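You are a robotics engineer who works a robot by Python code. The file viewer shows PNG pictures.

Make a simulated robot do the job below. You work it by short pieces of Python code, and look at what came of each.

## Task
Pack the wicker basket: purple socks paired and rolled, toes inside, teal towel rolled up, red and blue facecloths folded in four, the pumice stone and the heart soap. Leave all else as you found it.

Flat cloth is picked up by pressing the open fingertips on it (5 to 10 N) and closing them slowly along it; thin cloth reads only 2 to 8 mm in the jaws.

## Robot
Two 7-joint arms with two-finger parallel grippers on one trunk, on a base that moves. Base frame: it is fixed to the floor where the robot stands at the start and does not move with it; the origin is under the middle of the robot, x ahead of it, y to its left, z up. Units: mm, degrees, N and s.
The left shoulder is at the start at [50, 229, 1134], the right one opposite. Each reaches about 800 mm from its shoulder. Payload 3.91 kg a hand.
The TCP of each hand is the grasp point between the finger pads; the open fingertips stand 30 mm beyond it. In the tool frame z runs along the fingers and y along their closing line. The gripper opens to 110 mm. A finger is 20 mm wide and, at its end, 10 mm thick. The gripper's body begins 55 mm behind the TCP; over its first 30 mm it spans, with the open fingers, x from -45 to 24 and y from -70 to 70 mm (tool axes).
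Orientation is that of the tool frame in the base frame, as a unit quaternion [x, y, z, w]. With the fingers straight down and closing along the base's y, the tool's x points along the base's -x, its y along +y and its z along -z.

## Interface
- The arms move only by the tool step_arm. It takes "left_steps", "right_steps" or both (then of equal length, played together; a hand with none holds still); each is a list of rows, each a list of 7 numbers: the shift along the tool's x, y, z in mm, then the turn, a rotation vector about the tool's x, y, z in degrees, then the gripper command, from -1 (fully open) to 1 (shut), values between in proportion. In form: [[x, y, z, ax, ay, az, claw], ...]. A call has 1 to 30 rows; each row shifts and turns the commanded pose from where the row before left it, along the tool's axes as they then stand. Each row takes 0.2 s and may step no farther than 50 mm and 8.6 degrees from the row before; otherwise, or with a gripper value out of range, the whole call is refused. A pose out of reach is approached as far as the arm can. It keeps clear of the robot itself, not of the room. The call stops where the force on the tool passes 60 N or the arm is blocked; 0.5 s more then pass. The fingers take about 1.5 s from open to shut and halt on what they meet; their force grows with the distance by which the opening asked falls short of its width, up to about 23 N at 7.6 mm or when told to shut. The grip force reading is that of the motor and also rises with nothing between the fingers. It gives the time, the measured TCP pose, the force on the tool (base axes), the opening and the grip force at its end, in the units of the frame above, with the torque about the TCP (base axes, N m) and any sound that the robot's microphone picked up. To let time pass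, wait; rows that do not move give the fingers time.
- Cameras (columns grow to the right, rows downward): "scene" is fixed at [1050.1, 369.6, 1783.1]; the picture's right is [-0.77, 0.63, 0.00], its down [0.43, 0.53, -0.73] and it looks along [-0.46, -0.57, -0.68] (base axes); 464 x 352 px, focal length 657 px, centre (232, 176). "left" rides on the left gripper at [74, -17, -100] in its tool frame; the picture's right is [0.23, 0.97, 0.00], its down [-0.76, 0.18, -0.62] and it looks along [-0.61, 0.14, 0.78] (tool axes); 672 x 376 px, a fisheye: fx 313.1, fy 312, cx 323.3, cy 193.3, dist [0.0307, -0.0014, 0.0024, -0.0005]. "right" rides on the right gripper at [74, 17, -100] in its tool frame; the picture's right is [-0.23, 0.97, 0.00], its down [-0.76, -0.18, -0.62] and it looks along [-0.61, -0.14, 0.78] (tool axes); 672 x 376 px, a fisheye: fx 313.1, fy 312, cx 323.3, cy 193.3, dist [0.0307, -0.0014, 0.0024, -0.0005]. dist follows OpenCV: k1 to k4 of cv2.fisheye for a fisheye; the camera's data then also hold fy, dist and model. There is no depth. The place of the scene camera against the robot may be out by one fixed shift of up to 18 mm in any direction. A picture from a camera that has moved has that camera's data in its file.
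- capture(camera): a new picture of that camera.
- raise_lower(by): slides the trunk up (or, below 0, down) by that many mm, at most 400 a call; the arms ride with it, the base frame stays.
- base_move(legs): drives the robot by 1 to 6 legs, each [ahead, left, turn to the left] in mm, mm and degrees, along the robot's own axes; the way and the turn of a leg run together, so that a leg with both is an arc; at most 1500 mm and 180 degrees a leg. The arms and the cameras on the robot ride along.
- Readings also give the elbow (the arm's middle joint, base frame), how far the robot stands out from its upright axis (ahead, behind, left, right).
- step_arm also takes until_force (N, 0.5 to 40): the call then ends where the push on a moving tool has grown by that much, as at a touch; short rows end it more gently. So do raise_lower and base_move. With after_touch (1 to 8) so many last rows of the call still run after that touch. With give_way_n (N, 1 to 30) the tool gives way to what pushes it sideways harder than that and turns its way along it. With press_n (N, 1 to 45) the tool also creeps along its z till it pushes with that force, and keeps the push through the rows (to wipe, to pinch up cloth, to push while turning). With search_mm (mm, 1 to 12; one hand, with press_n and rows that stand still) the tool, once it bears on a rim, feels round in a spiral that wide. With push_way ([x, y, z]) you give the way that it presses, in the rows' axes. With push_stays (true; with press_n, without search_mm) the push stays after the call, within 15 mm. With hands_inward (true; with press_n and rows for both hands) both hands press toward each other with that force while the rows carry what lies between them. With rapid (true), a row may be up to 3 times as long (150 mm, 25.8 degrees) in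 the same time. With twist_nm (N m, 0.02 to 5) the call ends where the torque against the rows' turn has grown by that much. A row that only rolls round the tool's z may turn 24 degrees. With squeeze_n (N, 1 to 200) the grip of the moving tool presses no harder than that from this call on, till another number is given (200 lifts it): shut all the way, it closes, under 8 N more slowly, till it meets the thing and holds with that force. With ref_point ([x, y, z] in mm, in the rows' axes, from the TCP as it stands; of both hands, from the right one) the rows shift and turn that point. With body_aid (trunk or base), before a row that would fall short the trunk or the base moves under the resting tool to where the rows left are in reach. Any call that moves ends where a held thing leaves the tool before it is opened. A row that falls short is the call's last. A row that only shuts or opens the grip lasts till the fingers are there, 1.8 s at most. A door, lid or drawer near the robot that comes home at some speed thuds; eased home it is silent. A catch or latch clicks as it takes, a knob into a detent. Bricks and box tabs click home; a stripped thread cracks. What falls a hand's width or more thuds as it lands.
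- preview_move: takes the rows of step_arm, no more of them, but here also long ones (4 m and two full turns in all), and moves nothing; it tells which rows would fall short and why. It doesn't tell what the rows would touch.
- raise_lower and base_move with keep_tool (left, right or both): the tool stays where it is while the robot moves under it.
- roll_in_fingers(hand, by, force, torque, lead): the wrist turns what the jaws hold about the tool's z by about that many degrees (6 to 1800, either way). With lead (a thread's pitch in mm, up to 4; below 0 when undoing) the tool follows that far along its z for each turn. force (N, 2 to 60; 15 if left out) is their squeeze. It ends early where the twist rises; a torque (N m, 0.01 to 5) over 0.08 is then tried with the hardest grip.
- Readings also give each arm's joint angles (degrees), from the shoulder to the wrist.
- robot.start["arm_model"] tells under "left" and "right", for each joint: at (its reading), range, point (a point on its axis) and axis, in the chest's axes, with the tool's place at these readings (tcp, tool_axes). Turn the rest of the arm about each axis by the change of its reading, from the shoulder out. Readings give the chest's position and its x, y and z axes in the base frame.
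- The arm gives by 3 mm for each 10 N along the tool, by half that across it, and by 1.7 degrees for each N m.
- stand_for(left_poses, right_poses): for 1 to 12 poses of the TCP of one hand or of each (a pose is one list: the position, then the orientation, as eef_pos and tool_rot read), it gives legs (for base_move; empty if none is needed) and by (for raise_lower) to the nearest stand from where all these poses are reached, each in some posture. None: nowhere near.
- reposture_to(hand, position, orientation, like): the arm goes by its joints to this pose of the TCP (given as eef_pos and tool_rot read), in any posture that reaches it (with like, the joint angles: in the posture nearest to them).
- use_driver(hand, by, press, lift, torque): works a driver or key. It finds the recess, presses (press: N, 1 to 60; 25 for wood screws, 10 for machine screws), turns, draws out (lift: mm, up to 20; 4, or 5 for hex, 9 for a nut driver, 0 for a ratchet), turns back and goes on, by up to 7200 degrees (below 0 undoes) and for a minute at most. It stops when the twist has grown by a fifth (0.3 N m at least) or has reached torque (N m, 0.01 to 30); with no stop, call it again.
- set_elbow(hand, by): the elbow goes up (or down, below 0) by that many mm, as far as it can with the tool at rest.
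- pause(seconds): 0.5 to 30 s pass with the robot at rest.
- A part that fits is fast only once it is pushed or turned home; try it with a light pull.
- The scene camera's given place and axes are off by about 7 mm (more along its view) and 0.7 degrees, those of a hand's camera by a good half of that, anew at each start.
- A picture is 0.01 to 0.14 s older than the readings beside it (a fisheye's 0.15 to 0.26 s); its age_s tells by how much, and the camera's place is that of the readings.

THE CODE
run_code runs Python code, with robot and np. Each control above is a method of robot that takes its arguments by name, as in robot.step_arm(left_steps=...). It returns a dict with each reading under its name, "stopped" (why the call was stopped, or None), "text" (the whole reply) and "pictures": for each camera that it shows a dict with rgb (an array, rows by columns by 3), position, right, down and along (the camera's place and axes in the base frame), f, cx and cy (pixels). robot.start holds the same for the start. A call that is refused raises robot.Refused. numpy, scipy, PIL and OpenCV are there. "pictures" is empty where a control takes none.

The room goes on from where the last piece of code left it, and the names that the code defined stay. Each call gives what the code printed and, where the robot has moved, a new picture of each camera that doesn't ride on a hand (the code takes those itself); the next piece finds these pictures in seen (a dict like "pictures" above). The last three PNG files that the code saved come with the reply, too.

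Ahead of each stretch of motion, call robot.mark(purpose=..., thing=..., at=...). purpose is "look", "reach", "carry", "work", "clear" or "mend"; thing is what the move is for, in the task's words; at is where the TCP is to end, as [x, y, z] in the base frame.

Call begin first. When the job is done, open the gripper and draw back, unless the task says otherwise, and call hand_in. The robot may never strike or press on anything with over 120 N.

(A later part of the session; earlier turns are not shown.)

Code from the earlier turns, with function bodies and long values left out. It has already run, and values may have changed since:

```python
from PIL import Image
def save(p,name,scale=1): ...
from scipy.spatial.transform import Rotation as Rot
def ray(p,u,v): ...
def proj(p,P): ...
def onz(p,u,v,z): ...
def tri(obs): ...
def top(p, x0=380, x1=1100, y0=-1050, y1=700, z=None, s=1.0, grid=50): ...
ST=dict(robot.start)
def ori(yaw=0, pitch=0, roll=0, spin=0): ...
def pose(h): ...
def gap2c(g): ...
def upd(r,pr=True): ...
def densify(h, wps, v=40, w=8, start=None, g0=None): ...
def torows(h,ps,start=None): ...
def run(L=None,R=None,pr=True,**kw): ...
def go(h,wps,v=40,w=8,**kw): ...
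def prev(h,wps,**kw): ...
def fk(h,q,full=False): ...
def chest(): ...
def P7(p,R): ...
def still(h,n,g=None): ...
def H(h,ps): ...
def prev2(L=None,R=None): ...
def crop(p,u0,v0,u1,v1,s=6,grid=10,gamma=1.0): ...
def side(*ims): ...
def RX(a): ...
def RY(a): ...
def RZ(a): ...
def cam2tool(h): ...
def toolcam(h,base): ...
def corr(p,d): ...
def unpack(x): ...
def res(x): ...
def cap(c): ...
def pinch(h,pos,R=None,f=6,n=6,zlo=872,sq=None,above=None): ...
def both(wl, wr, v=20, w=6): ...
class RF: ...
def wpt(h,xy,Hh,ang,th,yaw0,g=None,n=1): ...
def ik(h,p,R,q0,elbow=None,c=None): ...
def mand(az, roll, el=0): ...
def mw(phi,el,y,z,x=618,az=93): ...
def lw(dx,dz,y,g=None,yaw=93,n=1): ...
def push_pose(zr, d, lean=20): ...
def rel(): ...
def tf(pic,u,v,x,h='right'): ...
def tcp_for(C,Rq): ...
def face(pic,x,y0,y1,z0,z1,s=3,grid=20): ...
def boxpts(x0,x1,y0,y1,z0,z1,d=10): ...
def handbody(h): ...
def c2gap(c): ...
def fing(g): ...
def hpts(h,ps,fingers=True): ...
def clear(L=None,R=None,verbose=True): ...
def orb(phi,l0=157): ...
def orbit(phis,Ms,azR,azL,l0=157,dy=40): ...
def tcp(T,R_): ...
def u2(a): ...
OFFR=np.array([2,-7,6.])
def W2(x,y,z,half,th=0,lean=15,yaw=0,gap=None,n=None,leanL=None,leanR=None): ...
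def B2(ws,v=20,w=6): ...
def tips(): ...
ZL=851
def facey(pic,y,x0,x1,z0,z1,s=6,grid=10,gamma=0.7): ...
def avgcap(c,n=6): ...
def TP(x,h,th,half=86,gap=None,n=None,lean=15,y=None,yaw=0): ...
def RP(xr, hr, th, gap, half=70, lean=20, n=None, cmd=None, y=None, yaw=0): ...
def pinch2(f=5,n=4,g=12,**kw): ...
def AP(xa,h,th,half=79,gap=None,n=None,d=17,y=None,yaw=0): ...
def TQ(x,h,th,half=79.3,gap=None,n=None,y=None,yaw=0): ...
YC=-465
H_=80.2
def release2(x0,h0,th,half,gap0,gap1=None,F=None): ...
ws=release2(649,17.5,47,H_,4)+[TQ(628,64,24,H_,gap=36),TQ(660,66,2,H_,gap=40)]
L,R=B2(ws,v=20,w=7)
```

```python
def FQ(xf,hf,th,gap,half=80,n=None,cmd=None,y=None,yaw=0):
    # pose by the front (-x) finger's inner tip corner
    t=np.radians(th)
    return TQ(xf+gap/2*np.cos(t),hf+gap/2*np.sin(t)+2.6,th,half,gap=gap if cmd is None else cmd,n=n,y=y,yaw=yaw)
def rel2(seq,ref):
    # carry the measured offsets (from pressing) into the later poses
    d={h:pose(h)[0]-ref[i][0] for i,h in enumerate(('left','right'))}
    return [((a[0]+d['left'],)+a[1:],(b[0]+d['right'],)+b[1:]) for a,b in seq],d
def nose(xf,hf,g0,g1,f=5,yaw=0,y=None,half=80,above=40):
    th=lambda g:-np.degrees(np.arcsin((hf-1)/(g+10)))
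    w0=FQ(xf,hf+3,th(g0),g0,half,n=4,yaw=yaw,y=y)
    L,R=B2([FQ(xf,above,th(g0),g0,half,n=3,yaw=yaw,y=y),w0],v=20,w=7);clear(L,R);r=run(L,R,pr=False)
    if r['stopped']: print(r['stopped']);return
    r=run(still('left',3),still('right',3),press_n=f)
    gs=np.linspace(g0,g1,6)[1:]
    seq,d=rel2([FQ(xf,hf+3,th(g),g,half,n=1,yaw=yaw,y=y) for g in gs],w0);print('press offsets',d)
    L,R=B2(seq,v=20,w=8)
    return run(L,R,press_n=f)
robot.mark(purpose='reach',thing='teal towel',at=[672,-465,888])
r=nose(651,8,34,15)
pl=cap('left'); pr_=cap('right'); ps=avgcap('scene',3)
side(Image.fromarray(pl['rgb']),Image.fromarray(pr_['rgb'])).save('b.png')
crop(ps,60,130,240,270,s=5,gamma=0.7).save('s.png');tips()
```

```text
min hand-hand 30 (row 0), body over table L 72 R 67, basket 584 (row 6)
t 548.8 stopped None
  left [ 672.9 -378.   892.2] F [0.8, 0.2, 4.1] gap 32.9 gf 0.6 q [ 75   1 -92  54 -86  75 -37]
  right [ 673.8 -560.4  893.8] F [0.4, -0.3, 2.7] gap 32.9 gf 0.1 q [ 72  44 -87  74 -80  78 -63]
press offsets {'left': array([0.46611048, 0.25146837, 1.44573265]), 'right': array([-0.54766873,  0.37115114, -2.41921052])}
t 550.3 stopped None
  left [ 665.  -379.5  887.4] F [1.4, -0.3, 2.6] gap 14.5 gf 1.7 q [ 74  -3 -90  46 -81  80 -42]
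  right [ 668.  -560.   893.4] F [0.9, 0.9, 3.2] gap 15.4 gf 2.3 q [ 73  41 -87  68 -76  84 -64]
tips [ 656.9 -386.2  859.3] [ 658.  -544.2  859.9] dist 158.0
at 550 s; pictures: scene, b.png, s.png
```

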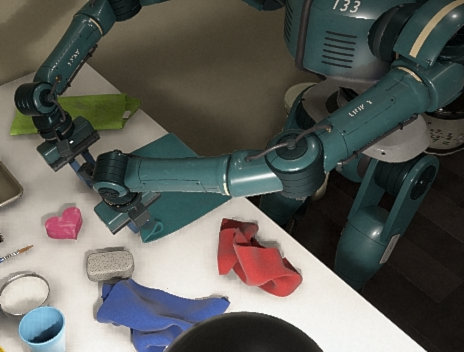

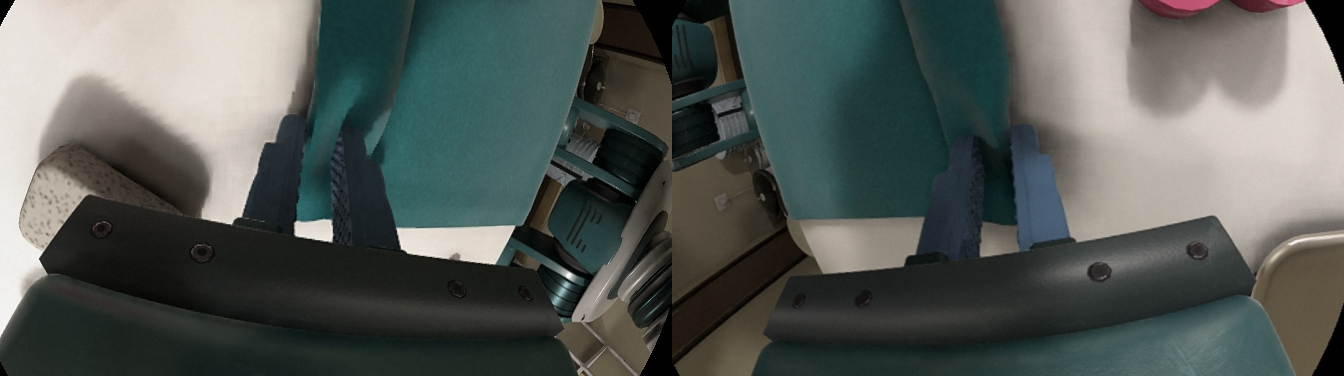

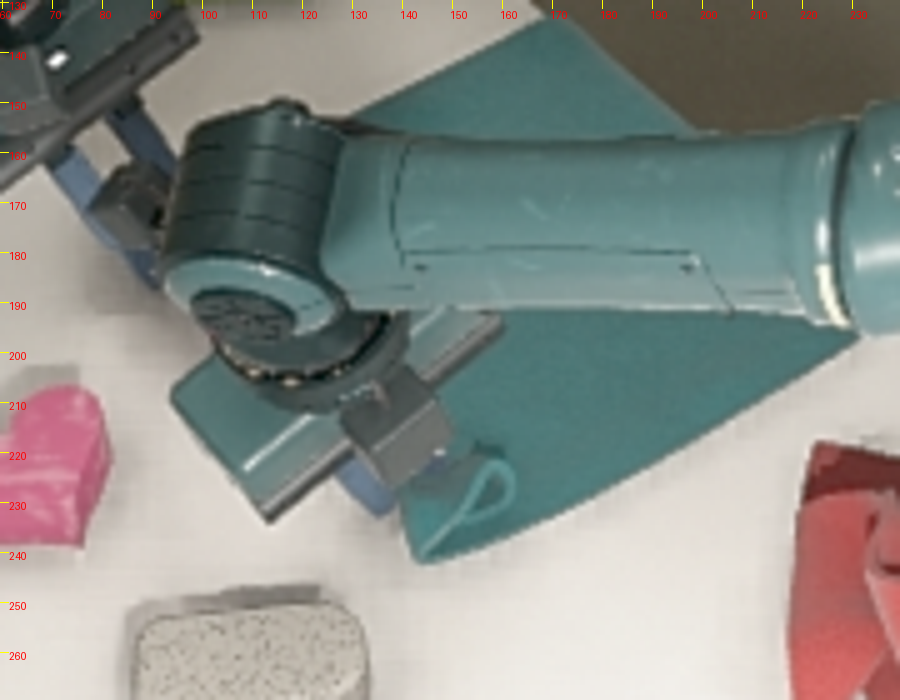

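```python
r=run([(*pose('left'),1.0)]*2,[(*pose('right'),1.0)]*2,press_n=3);tips()
if min(ST['left_finger_gap'],ST['right_finger_gap'])>3:
    robot.mark(purpose='work',thing='teal towel',at=[690,-465,920])
    ws=[TQ(662,24,-15,79.6,n=2),TQ(678,38,-8,80,n=2),TQ(690,42,0,80,n=2)]
    L,R=B2(ws,v=15,w=6);clear(L,R);r=run(L,R);tips()
pl=cap('left'); pr_=cap('right'); ps=avgcap('scene',3)
side(Image.fromarray(pl['rgb']),Image.fromarray(pr_['rgb'])).save('b.png')
crop(ps,60,130,240,270,s=5,gamma=0.7).save('s.png')
```

```text
t 552.1 stopped None
  left [ 665.3 -379.9  887.3] F [1.0, -1.2, 3.2] gap 4.1 gf 23.3 q [ 74  -3 -90  46 -81  80 -42]
  right [ 667.3 -560.1  894.1] F [-0.9, 1.1, 4.1] gap 8.7 gf 19.7 q [ 73  41 -87  68 -76  84 -64]
tips [ 657.1 -386.8  859.3] [ 657.3 -544.1  860.6] dist 157.3
min hand-hand 30 (row 0), body over table L 67 R 63, basket 585 (row 0)
t 553.9 stopped None
  left [ 690.1 -378.3  920.9] F [0.3, -1.9, -0.4] gap 3.9 gf 22.4 q [ 79   3 -93  62 -91  71 -32]
  right [ 693.1 -560.1  926. ] F [-0.5, 2.6, -0.4] gap 7.6 gf 17.1 q [ 75  47 -85  80 -84  73 -60]
tips [ 690.  -384.8  891.6] [ 691.2 -544.5  891.3] dist 159.7
at 554 s; pictures: scene, b.png, s.png
```

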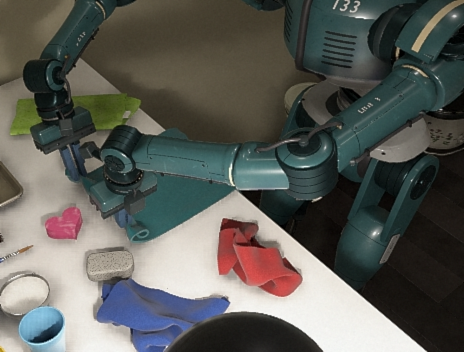

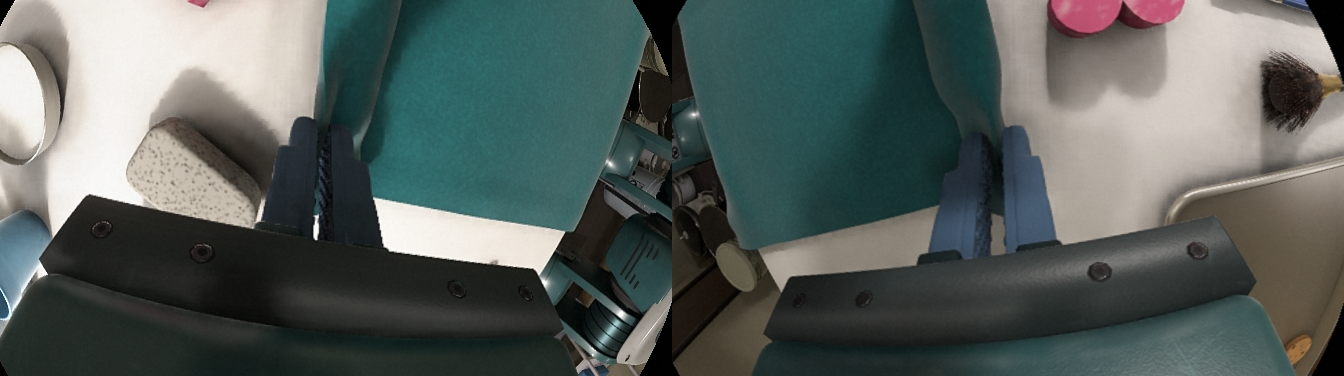

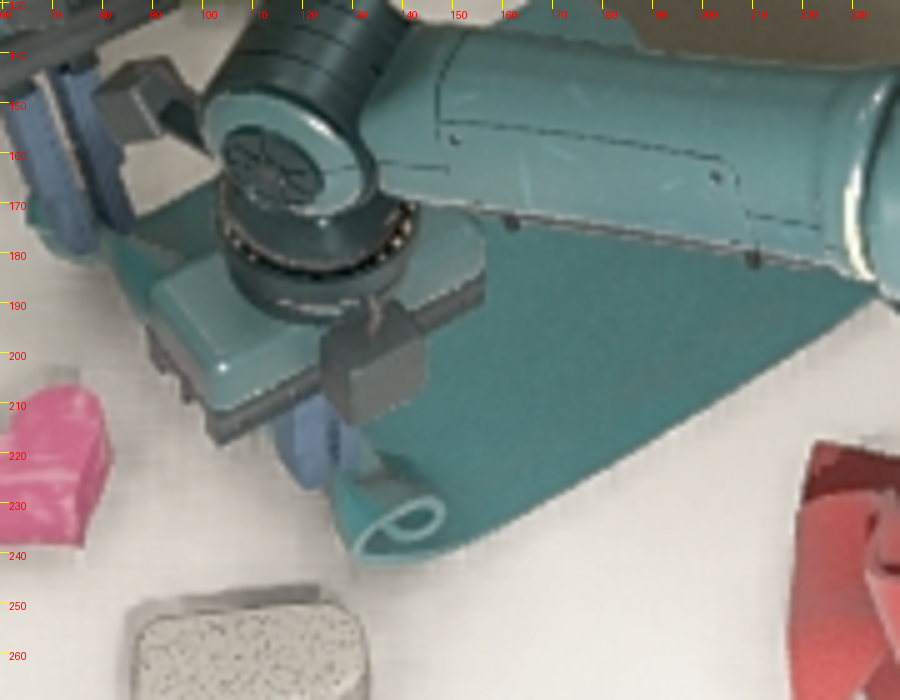

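```python
a=top(pl,430,760,-480,-300,z=855,s=2.5,grid=20);b=top(pr_,430,760,-630,-450,z=861,s=2.5,grid=20)
side(a,b).save('t.png');top(ps,400,780,-660,-290,z=856,s=2).save('t2.png');facey(ps,-345,620,740,840,920,s=7).save('f.png')
```

```text
at 554 s; pictures: t.png, t2.png, f.png
```

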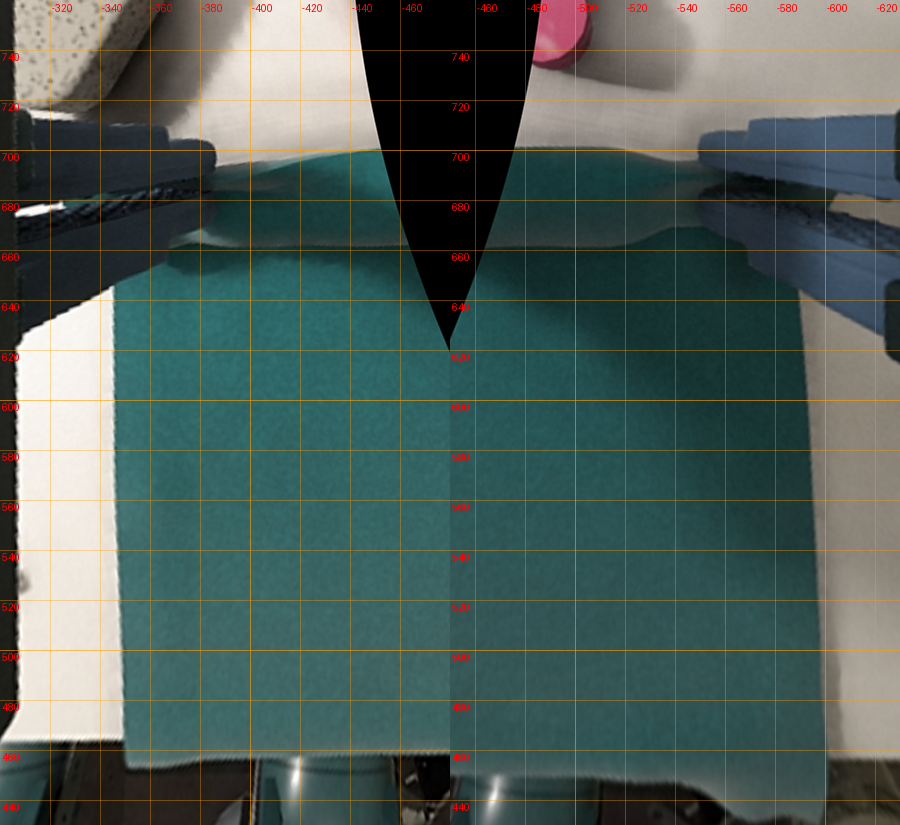

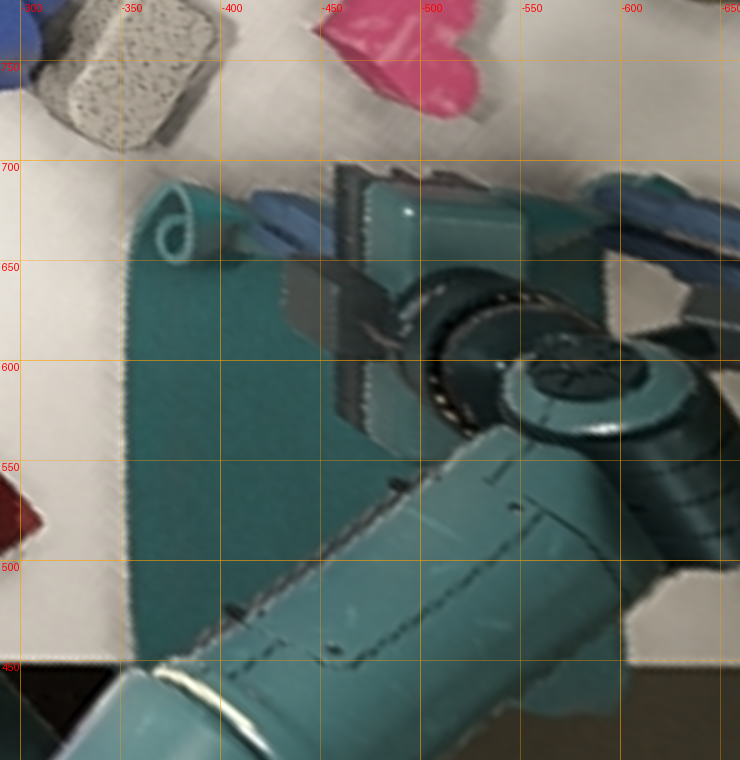

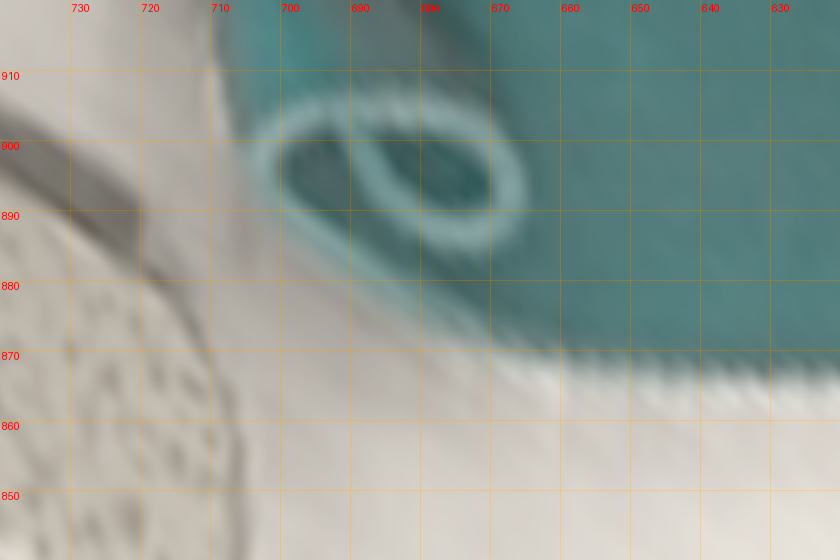

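```python
robot.mark(purpose='work',thing='teal towel',at=[634,-465,898])
H_=79.5
ws=[TQ(681,45,18,H_),TQ(669,43,35,H_),TQ(658,34,47,H_),TQ(652,26,49,H_)]
L,R=B2(ws,v=15,w=6);print(len(L))
if prev2(L,R):
    clear(L,R);r=run(L,R);tips()
    pl=cap('left'); pr_=cap('right'); ps=avgcap('scene',5)
    side(Image.fromarray(pl['rgb']),Image.fromarray(pr_['rgb'])).save('b.png')
    crop(ps,60,130,240,270,s=5,gamma=0.7).save('s.png');facey(ps,-348,600,720,840,920,s=7).save('f.png')
```

```text
10
PREV every row is in reach
min hand-hand 28 (row 0), body over table L 21 R 18, basket 569 (row 9)
t 556.6 stopped None
  left [ 629.6 -378.3  894.9] F [0.3, 0.1, -0.4] gap 3.9 gf 23.4 q [  76    9 -113  102 -164   71   23]
  right [ 631.4 -560.8  901.9] F [-0.1, -0.2, 0.6] gap 6.9 gf 16.2 q [  48   70  -80  119 -164   33  -14]
tips [ 651.7 -385.1  875.9] [ 651.  -545.   877.1] dist 159.9
at 557 s; pictures: scene, b.png, s.png, f.png
```

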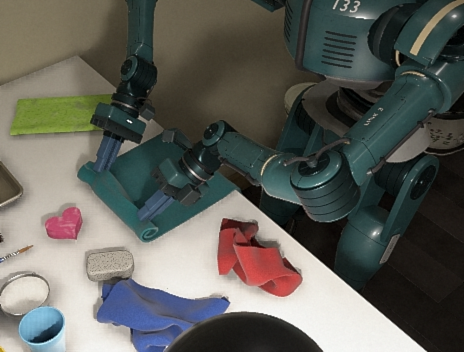

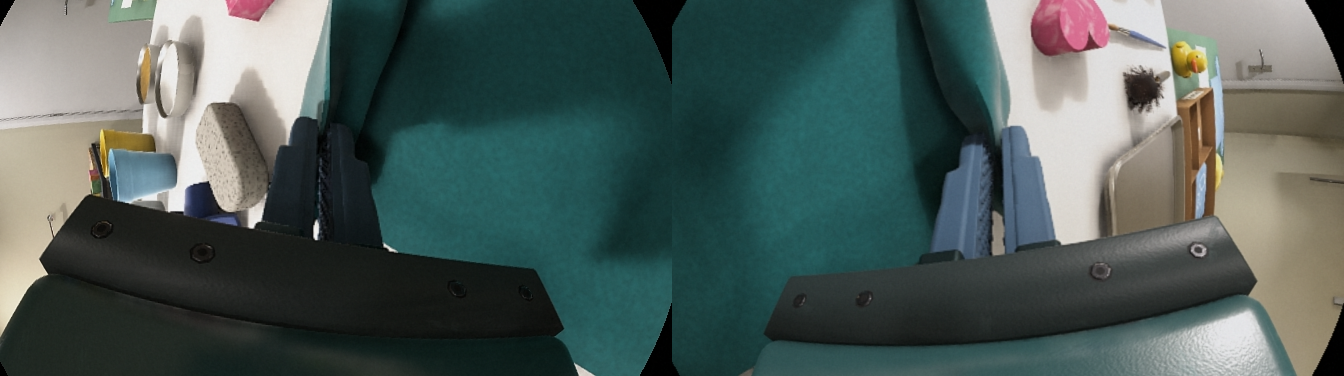

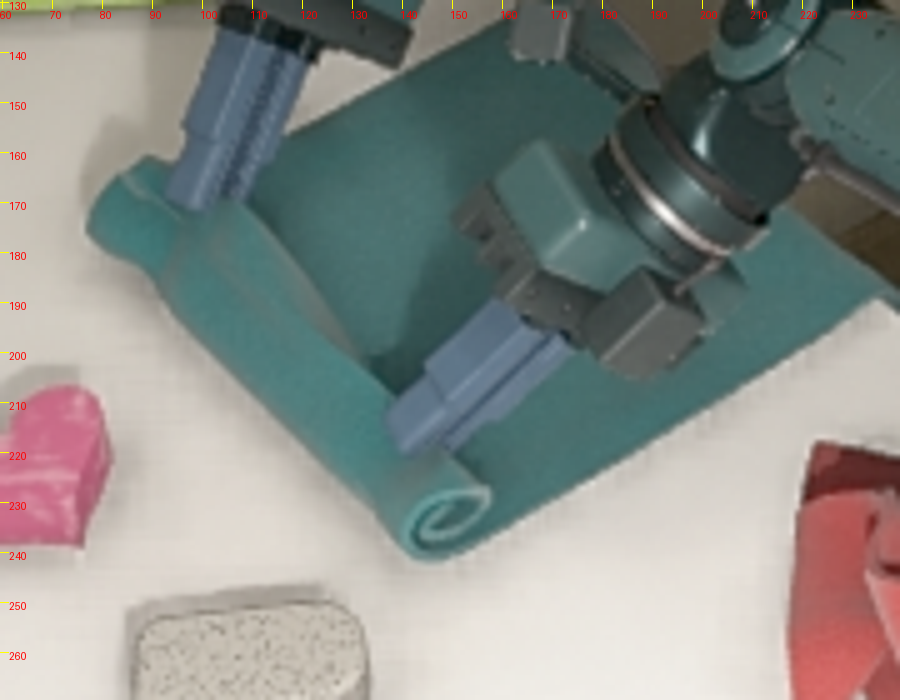

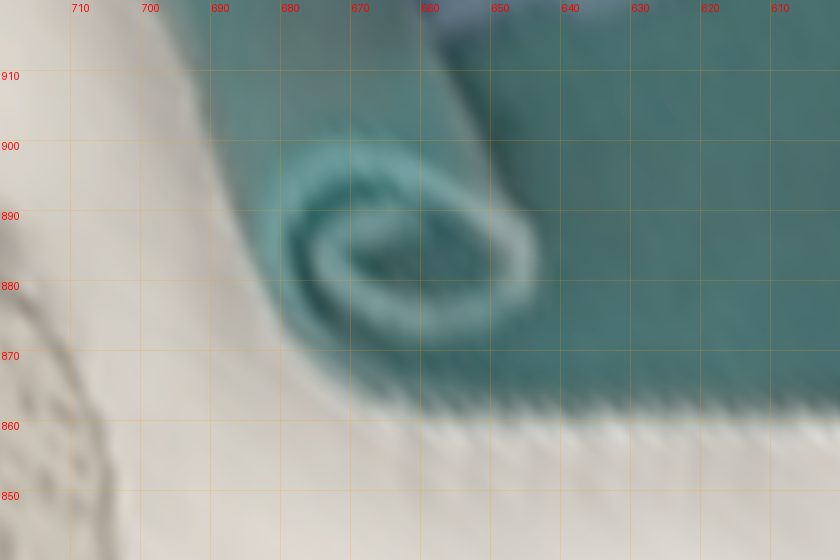

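```python
robot.mark(purpose='work',thing='teal towel',at=[622,-465,890])
ws=[TQ(647,20,49,H_,n=2),TQ(644,18,48,H_,n=1)]
L,R=B2(ws,v=15,w=6);clear(L,R);r=run(L,R)
robot.mark(purpose='clear',thing='teal towel',at=[650,-465,945])
ws=release2(644,18,48,H_,6)+[TQ(620,64,24,H_,gap=36),TQ(648,64,0,H_,gap=40)]
L,R=B2(ws,v=20,w=7);print(len(L))
def look(y=-348,x0=590):
    global pl,pr_,ps
    pl=cap('left'); pr_=cap('right'); ps=avgcap('scene',5)
    a=top(pl,540,740,-480,-300,z=868,s=3,grid=20);b=top(pr_,540,740,-630,-450,z=874,s=3,grid=20)
    side(a,b).save('t.png')
    crop(ps,60,130,240,270,s=5,gamma=0.7).save('s.png');facey(ps,y,x0,x0+120,840,920,s=7).save('f.png')
if prev2(L,R):
    clear(L,R);r=run(L,R);tips();look()
```

```text
min hand-hand 29 (row 2), body over table L 15 R 12, basket 568 (row 0)
t 557.5 stopped None
  left [ 622.1 -378.5  889.4] F [0.7, -0.1, 0.3] gap 3.9 gf 23.1 q [  76    9 -113  102 -163   72   23]
  right [ 624.8 -560.1  895.5] F [0.3, -0.9, 2.2] gap 6.9 gf 15.6 q [  39   69  -72  119 -163   34  -18]
14
PREV every row is in reach
min hand-hand 29 (row 0), body over table L 17 R 14, basket 569 (row 0)
t 561.0 stopped None
  left [ 648.  -379.2  943.8] F [0.2, 0.3, -0.3] gap 39.8 gf 0.1 q [ 81   8 -92  76 -93  73 -22]
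  right [ 649.3 -560.1  948.9] F [0.1, 0.4, 0.2] gap 40.0 gf 0.0 q [ 67  53 -72  94 -90  80 -54]
tips [ 648.  -386.   914.6] [ 647.2 -544.4  914.2] dist 158.4
at 561 s; pictures: scene, t.png, s.png, f.png
```

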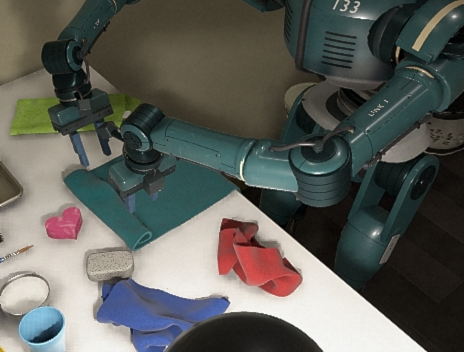

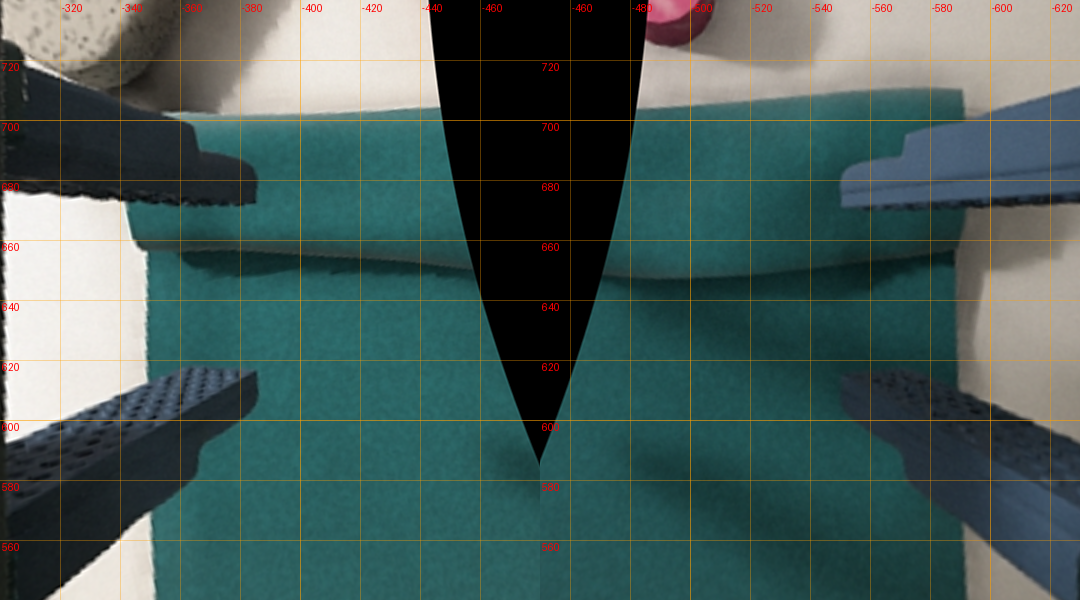

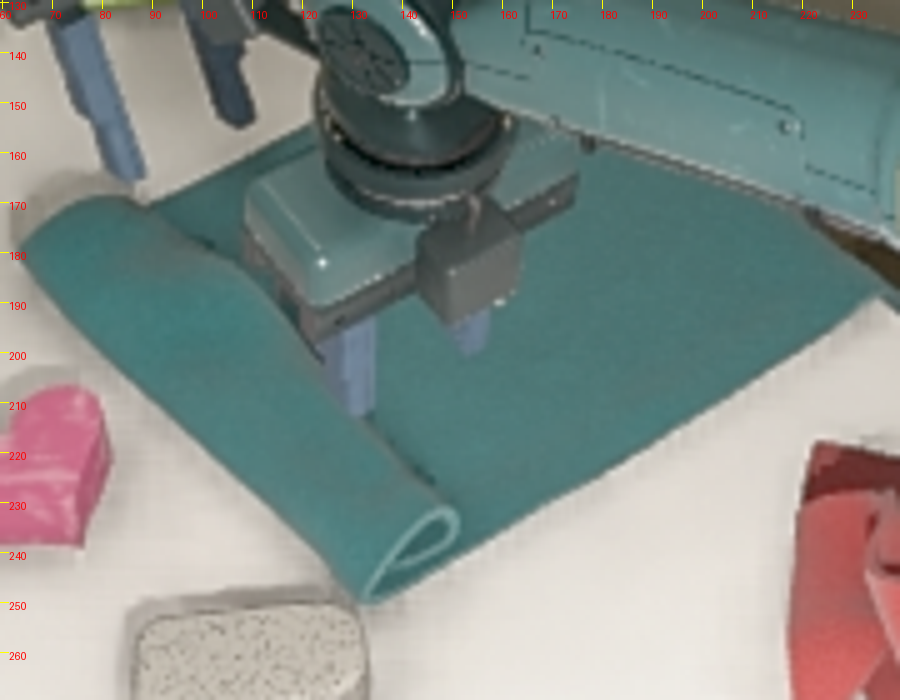

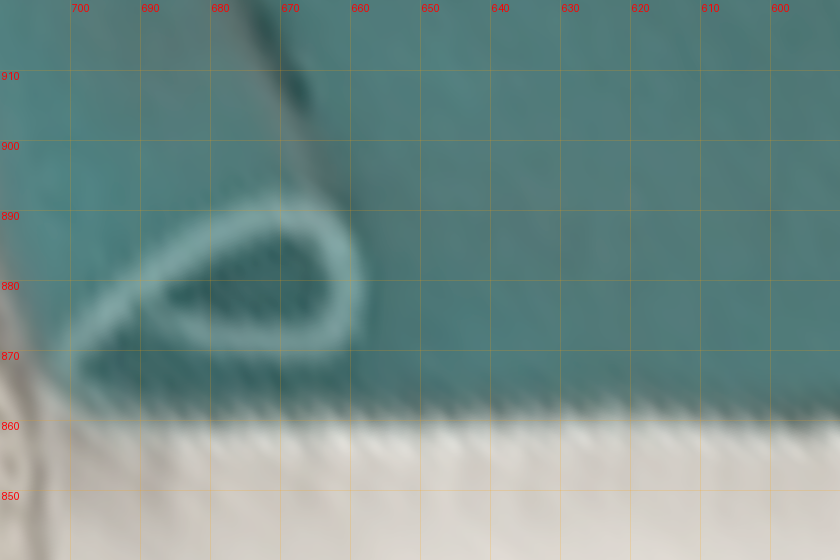

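```python
LEAN={'left':15,'right':17}
ZTAB=850.5
def HP(h,x,z,th,gap=None,n=None,yaw=0,yc=-461,half=76):
    # tip centre; x is the value on the line through the middle (yc), turned by yaw
    Y=Rot.from_euler('z',yaw,degrees=True);s=1 if h=='left' else -1
    R_=Y*Rot.from_euler('y',-th,degrees=True)*ori(90*s,-LEAN[h])
    c=np.array([x,yc,z],float)+Y.apply([0,s*half,0])+(OFFR if h=='right' else 0)
    return (tcp(c,R_),R_,gap)+((n,) if n else ())
def TQ(x,hh,th,half=76,gap=None,n=None,y=-461,yaw=0):
    return tuple(HP(h,x,ZL+hh,th,gap,n,yaw,y,half) for h in ('left','right'))
def HF(h,xf,zf,th,gap,n=None,**k):
    t=np.radians(th)
    return HP(h,xf+gap/2*np.cos(t),zf+gap/2*np.sin(t)+10*np.sin(np.radians(LEAN[h])),th,gap,n,**k)
def zfront(h):
    p,R_=pose(h);g=ST[h+'_finger_gap'];c=[p+R_.apply([a,b,30]) for a in(-10,10) for b in(-g/2,g/2)]
    c=sorted(c,key=lambda q:q[0])[:2];return min(q[2] for q in c)-(6 if h=='right' else 0)
for x,th in [(692,-14),(712,-20),(700,48)]:
    L,R=B2([TQ(x,10,th,yaw=4)],v=40,w=8);prev2(L[-1:],R[-1:]);clear(L[-1:],R[-1:])
ps_=[]
for x,th in [(715,-20),(680,48)]:
    a,b=TQ(x,10,th,yaw=4);ps_.append((list(a[0])+list(a[1].as_quat()),list(b[0])+list(b[1].as_quat())))
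print(robot.stand_for(left_poses=[[float(v) for v in p[0]] for p in ps_],right_poses=[[float(v) for v in p[1]] for p in ps_])['text'])
```

```text
PREV every row is in reach
min hand-hand 27 (row 0), body over table L 61 R 59, basket 572 (row 0)
PREV left hand would fall short: row 1 (row 1: the arm is stretched; short by 9.0 mm and 2.0 degrees; the last pose is in reach with the trunk moved by -100.0 mm; with body_aid the robot looks for a place from which the rows are in reach)
min hand-hand 27 (row 0), body over table L 52 R 50, basket 573 (row 0)
PREV every row is in reach
min hand-hand 27 (row 0), body over table L 5 R 4, basket 571 (row 0)
legs: [[150.0, -75.0, 0.0]]
by: 0.0
at 561 s; pictures: scene
```

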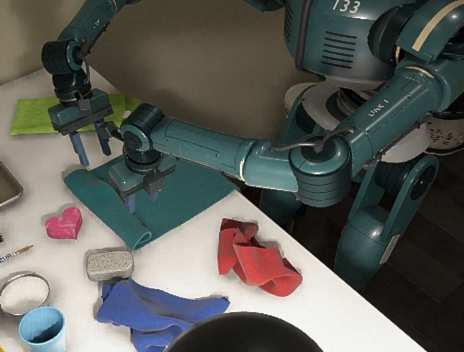

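```python
robot.mark(purpose='reach',thing='teal towel',at=[697,-461,890])
r=robot.base_move(legs=[[30,-30,0]]);upd(r);print(ST['robot x, y, heading'])
L,R=B2([TQ(690,48,-13,gap=31,yaw=2,n=3)],v=20,w=7);clear(L,R);r=run(L,R);tips()
look(x0=620)
```

```text
t 562.3 stopped None
  left [ 678.1 -409.   943.6] F [0.3, 0.3, -0.2] gap 39.8 gf 0.2 q [ 81   8 -92  77 -93  73 -21]
  right [ 679.7 -590.2  947.5] F [-0.2, 0.1, 0.0] gap 40.0 gf 0.1 q [ 66  53 -72  94 -90  80 -54]
[200.2, -344.3, -0.2]
min hand-hand 27 (row 2), body over table L 101 R 99, basket 584 (row 2)
t 563.3 stopped None
  left [ 693.3 -377.4  927.9] F [0.2, 0.4, -0.3] gap 30.8 gf 0.1 q [ 77   9 -88  64 -82  78 -33]
  right [ 701.5 -551.8  933.7] F [-0.6, 0.5, -0.3] gap 31.1 gf 0.0 q [ 69  39 -74  74 -85  91 -57]
tips [ 687.  -385.6  899.7] [ 692.6 -536.3  899.8] dist 150.7
at 563 s; pictures: scene, t.png, s.png, f.png
```

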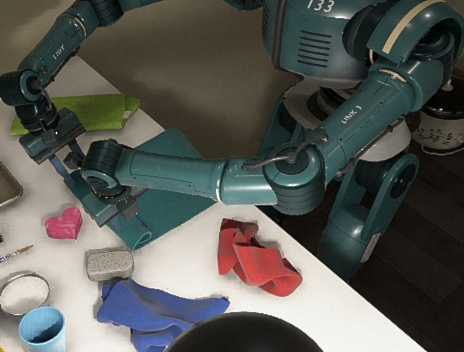

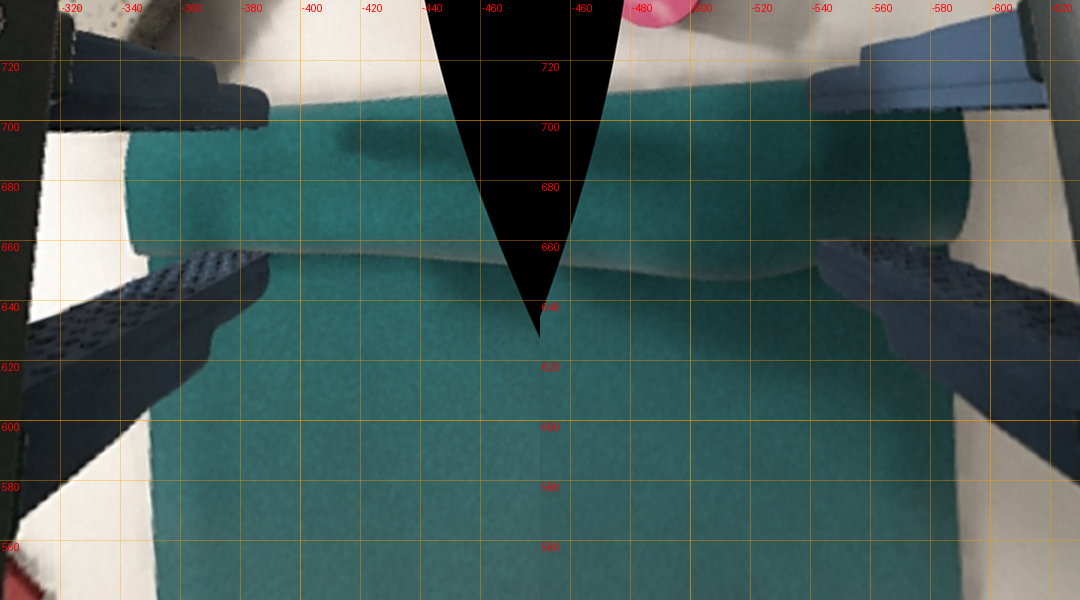

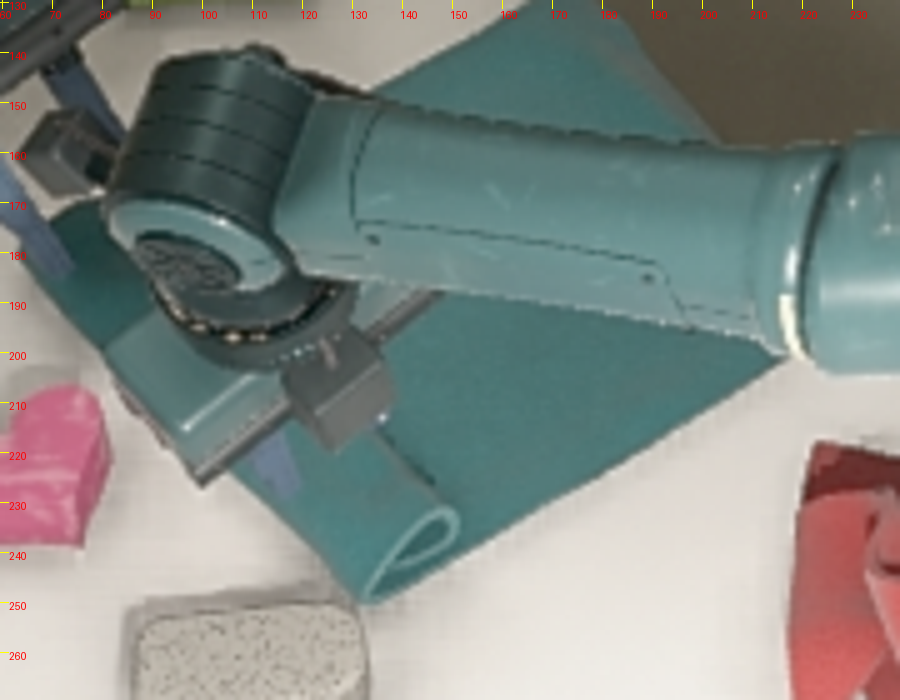

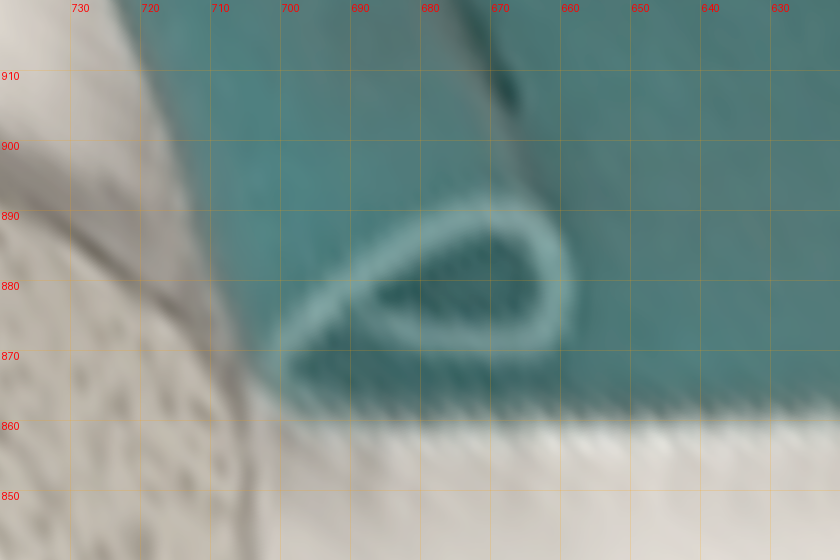

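```python
def nose(xf,hf,g0,g1,f=4,**k):
    th0=-np.degrees(np.arcsin((hf-1)/(g0+10)))
    w={h:HF(h,xf,ZTAB+hf+2,th0,g0,5,**k) for h in LEAN}
    L,R=both([w['left']],[w['right']],v=20,w=7);clear(L,R);r=run(L,R,pr=False)
    if r['stopped']: print(r['stopped']);return
    r=run(still('left',3),still('right',3),press_n=f)
    S={}
    for h in LEAN:
        z=zfront(h);d=pose(h)[0]-w[h][0];hh=z-ZTAB;print(h,'front height',round(hh,1),'offset',d.round(1))
        S[h]=[]
        for i,g in enumerate([g0-1]+list(np.linspace(g0,g1,6)[1:])):
            th=-np.degrees(np.arcsin(np.clip((hh-1.0-0.25*i)/(g+10),0.05,0.42)))
            p=HF(h,xf,z,th,g,1,**k);S[h].append((p[0]+[d[0],d[1],0],)+p[1:])
    L,R=both(S['left'],S['right'],v=20,w=8)
    run(L,R,press_n=f,pr=False)
    return run([(*pose('left'),1.0)]*2,[(*pose('right'),1.0)]*2,press_n=3)
robot.mark(purpose='reach',thing='teal towel',at=[695,-461,890])
r=nose(679.5,11,31,15,yaw=2);tips()
pl=cap('left'); pr_=cap('right'); ps=avgcap('scene',3)
side(Image.fromarray(pl['rgb']),Image.fromarray(pr_['rgb'])).save('b.png')
crop(ps,60,130,240,270,s=5,gamma=0.7).save('s.png')
```

```text
min hand-hand 27 (row 0), body over table L 63 R 61, basket 575 (row 4)
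t 565.7 stopped None
  left [ 697.7 -376.8  887.8] F [0.7, 0.6, 1.5] gap 30.8 gf 0.1 q [ 74   6 -89  57 -83  77 -38]
  right [ 705.6 -552.6  893.8] F [0.9, -1.3, 4.5] gap 31.1 gf 0.0 q [ 66  36 -75  69 -86  87 -60]
left front height 10.5 offset [-1.   0.2 -2.6]
right front height 10.2 offset [-0.9 -0.1 -2.7]
t 572.8 stopped None
  left [ 692.1 -378.5  888.2] F [-0.1, -0.7, 3.9] gap 6.2 gf 18.3 q [ 73   4 -88  52 -79  81 -40]
  right [ 699.1 -551.2  892.2] F [0.3, 0.5, 3.6] gap 6.0 gf 3.5 q [ 67  34 -75  66 -84  92 -61]
tips [ 682.8 -386.8  860.9] [ 687.6 -535.8  859. ] dist 149.1
at 573 s; pictures: scene, b.png, s.png
```

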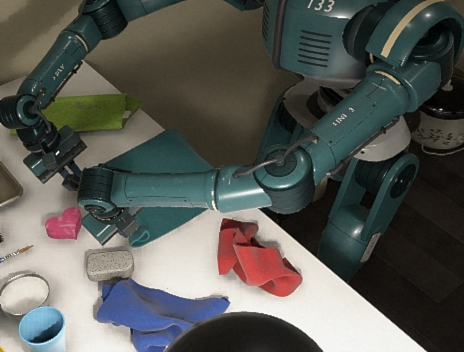

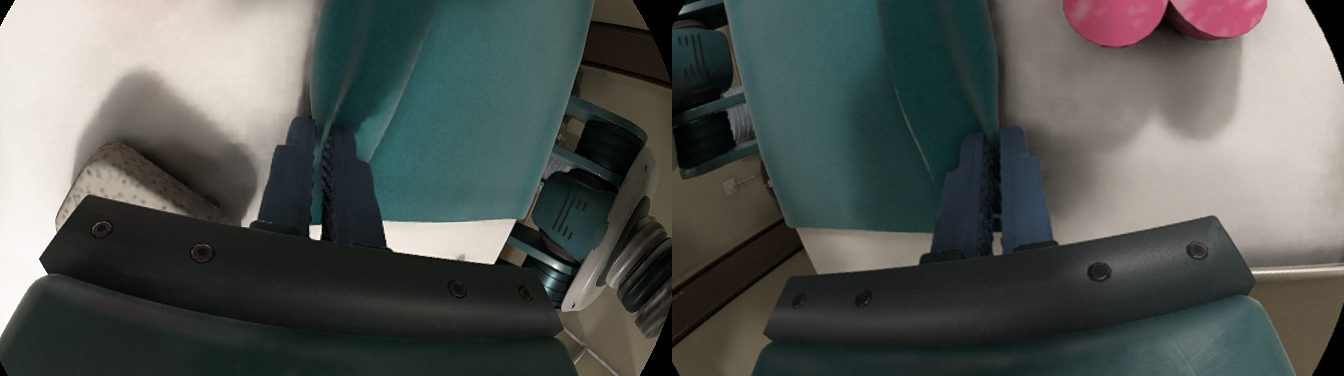

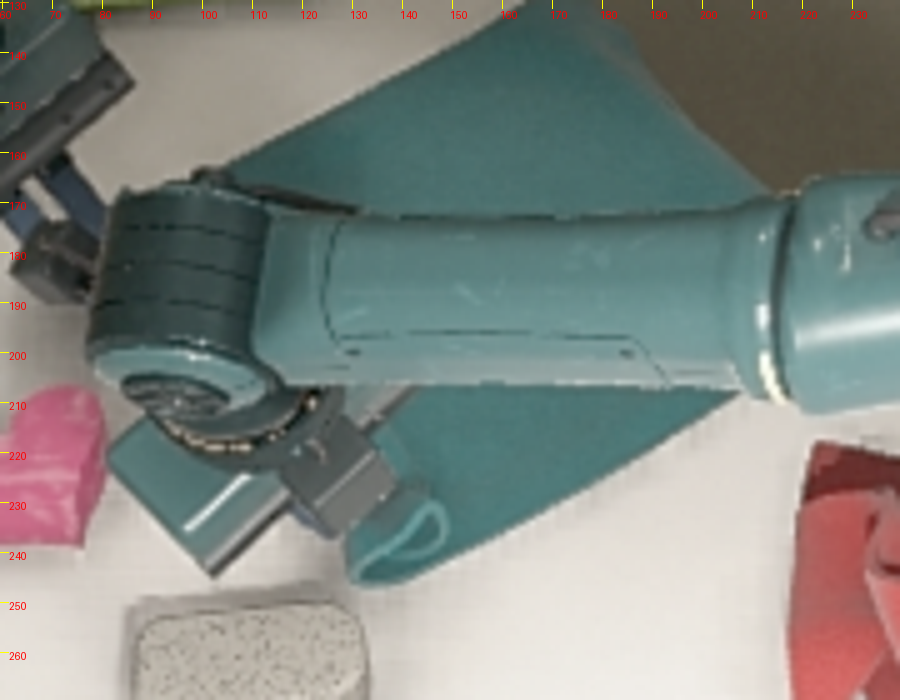

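```python
def firm():
    hs=[h for h in ('left','right') if ST[h+'_grip_force']<12]
    if hs:
        r=robot.step_arm(**{h+'_steps':[[0,0,0,0,0,0,gap2c(ST[h+'_finger_gap']+2.5)],[0,0,0,0,0,0,1.0],[0,0,0,0,0,0,1.0]] for h in hs});upd(r)
firm()
robot.mark(purpose='work',thing='teal towel',at=[660,-461,905])
H_=75.6
ws=[TQ(686,26,-14,75.2,yaw=2,n=2),TQ(689,44,0,H_,yaw=2),TQ(682,51,18,H_,yaw=2),TQ(669,48,35,H_,yaw=2),TQ(657,38,47,H_,yaw=2)]
L,R=B2(ws,v=15,w=6);print(len(L))
if prev2(L,R):
    clear(L,R);r=run(L,R);tips()
    pl=cap('left'); pr_=cap('right'); ps=avgcap('scene',5)
    side(Image.fromarray(pl['rgb']),Image.fromarray(pr_['rgb'])).save('b.png')
    crop(ps,60,130,240,270,s=5,gamma=0.7).save('s.png');facey(ps,-348,600,720,840,920,s=7).save('f.png')
```

```text
t 574.2 stopped None
  left [ 692.2 -378.5  888.1] F [-0.2, -0.6, 3.8] gap 6.2 gf 18.6 q [ 73   4 -88  52 -79  81 -40]
  right [ 698.8 -551.1  892.6] F [-0.2, 0.6, 1.5] gap 4.4 gf 18.3 q [ 67  34 -75  66 -84  92 -61]
13
PREV every row is in reach
min hand-hand 25 (row 0), body over table L 35 R 33, basket 570 (row 12)
t 577.3 stopped None
  left [ 632.9 -377.2  907.4] F [0.6, 0.3, -0.4] gap 4.8 gf 15.3 q [  76   16 -111  112 -164   75   22]
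  right [ 640.6 -553.8  913.2] F [0.0, -0.6, 0.4] gap 3.9 gf 17.4 q [  40   67  -71  125 -159   40  -21]
tips [ 654.4 -384.2  887.7] [ 659.2 -537.1  887.6] dist 152.9
at 577 s; pictures: scene, b.png, s.png, f.png
```

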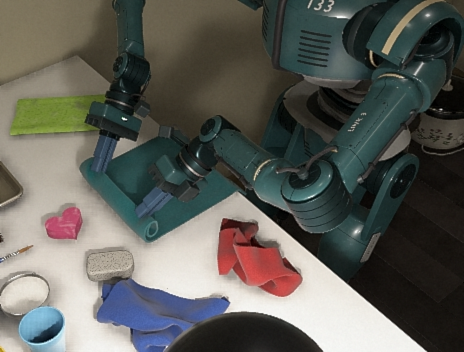

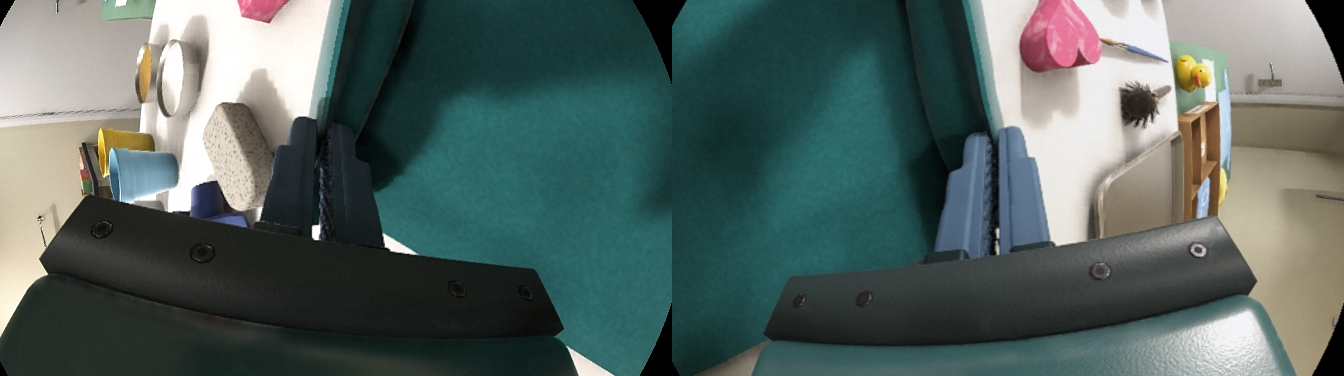

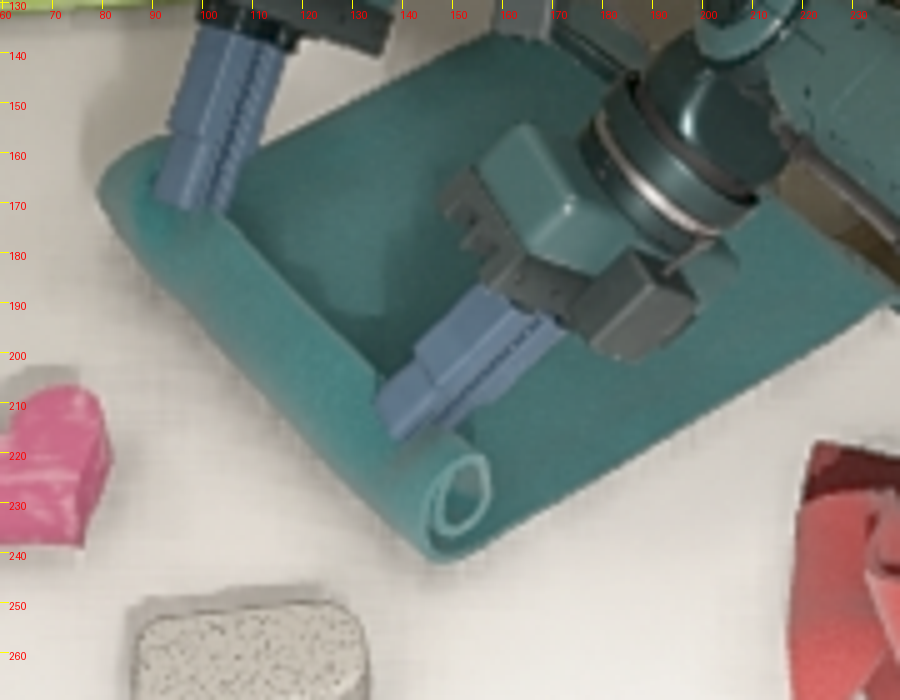

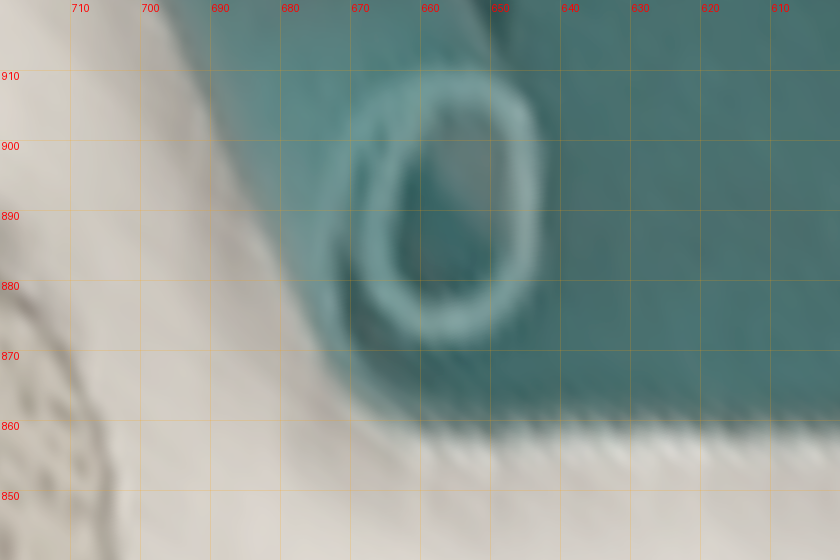

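```python
robot.mark(purpose='work',thing='teal towel',at=[598,-461,890])
ws=[TQ(644,34,49,H_,yaw=2),TQ(631,26,49,H_,yaw=2),TQ(621,18,49,H_,yaw=2)]
L,R=B2(ws,v=8,w=6);print(len(L))
if prev2(L,R):
    clear(L,R);r=run(L,R);tips()
    pl=cap('left'); pr_=cap('right'); ps=avgcap('scene',5)
    side(Image.fromarray(pl['rgb']),Image.fromarray(pr_['rgb'])).save('b.png')
    crop(ps,60,130,240,270,s=5,gamma=0.7).save('s.png');facey(ps,-348,580,700,840,920,s=7).save('f.png')
```

```text
6
PREV every row is in reach
min hand-hand 26 (row 1), body over table L 11 R 10, basket 566 (row 5)
t 578.9 stopped None
  left [ 596.9 -378.4  888.6] F [0.7, 0.0, -0.2] gap 4.8 gf 16.4 q [  86    6 -128  115 -164   78   44]
  right [ 604.2 -552.6  893.5] F [0.3, -0.4, 1.1] gap 3.9 gf 17.6 q [   1   58  -35  129 -164   44  -37]
tips [ 619.1 -385.4  869.7] [ 623.6 -536.3  868.6] dist 151.0
at 579 s; pictures: scene, b.png, s.png, f.png
```

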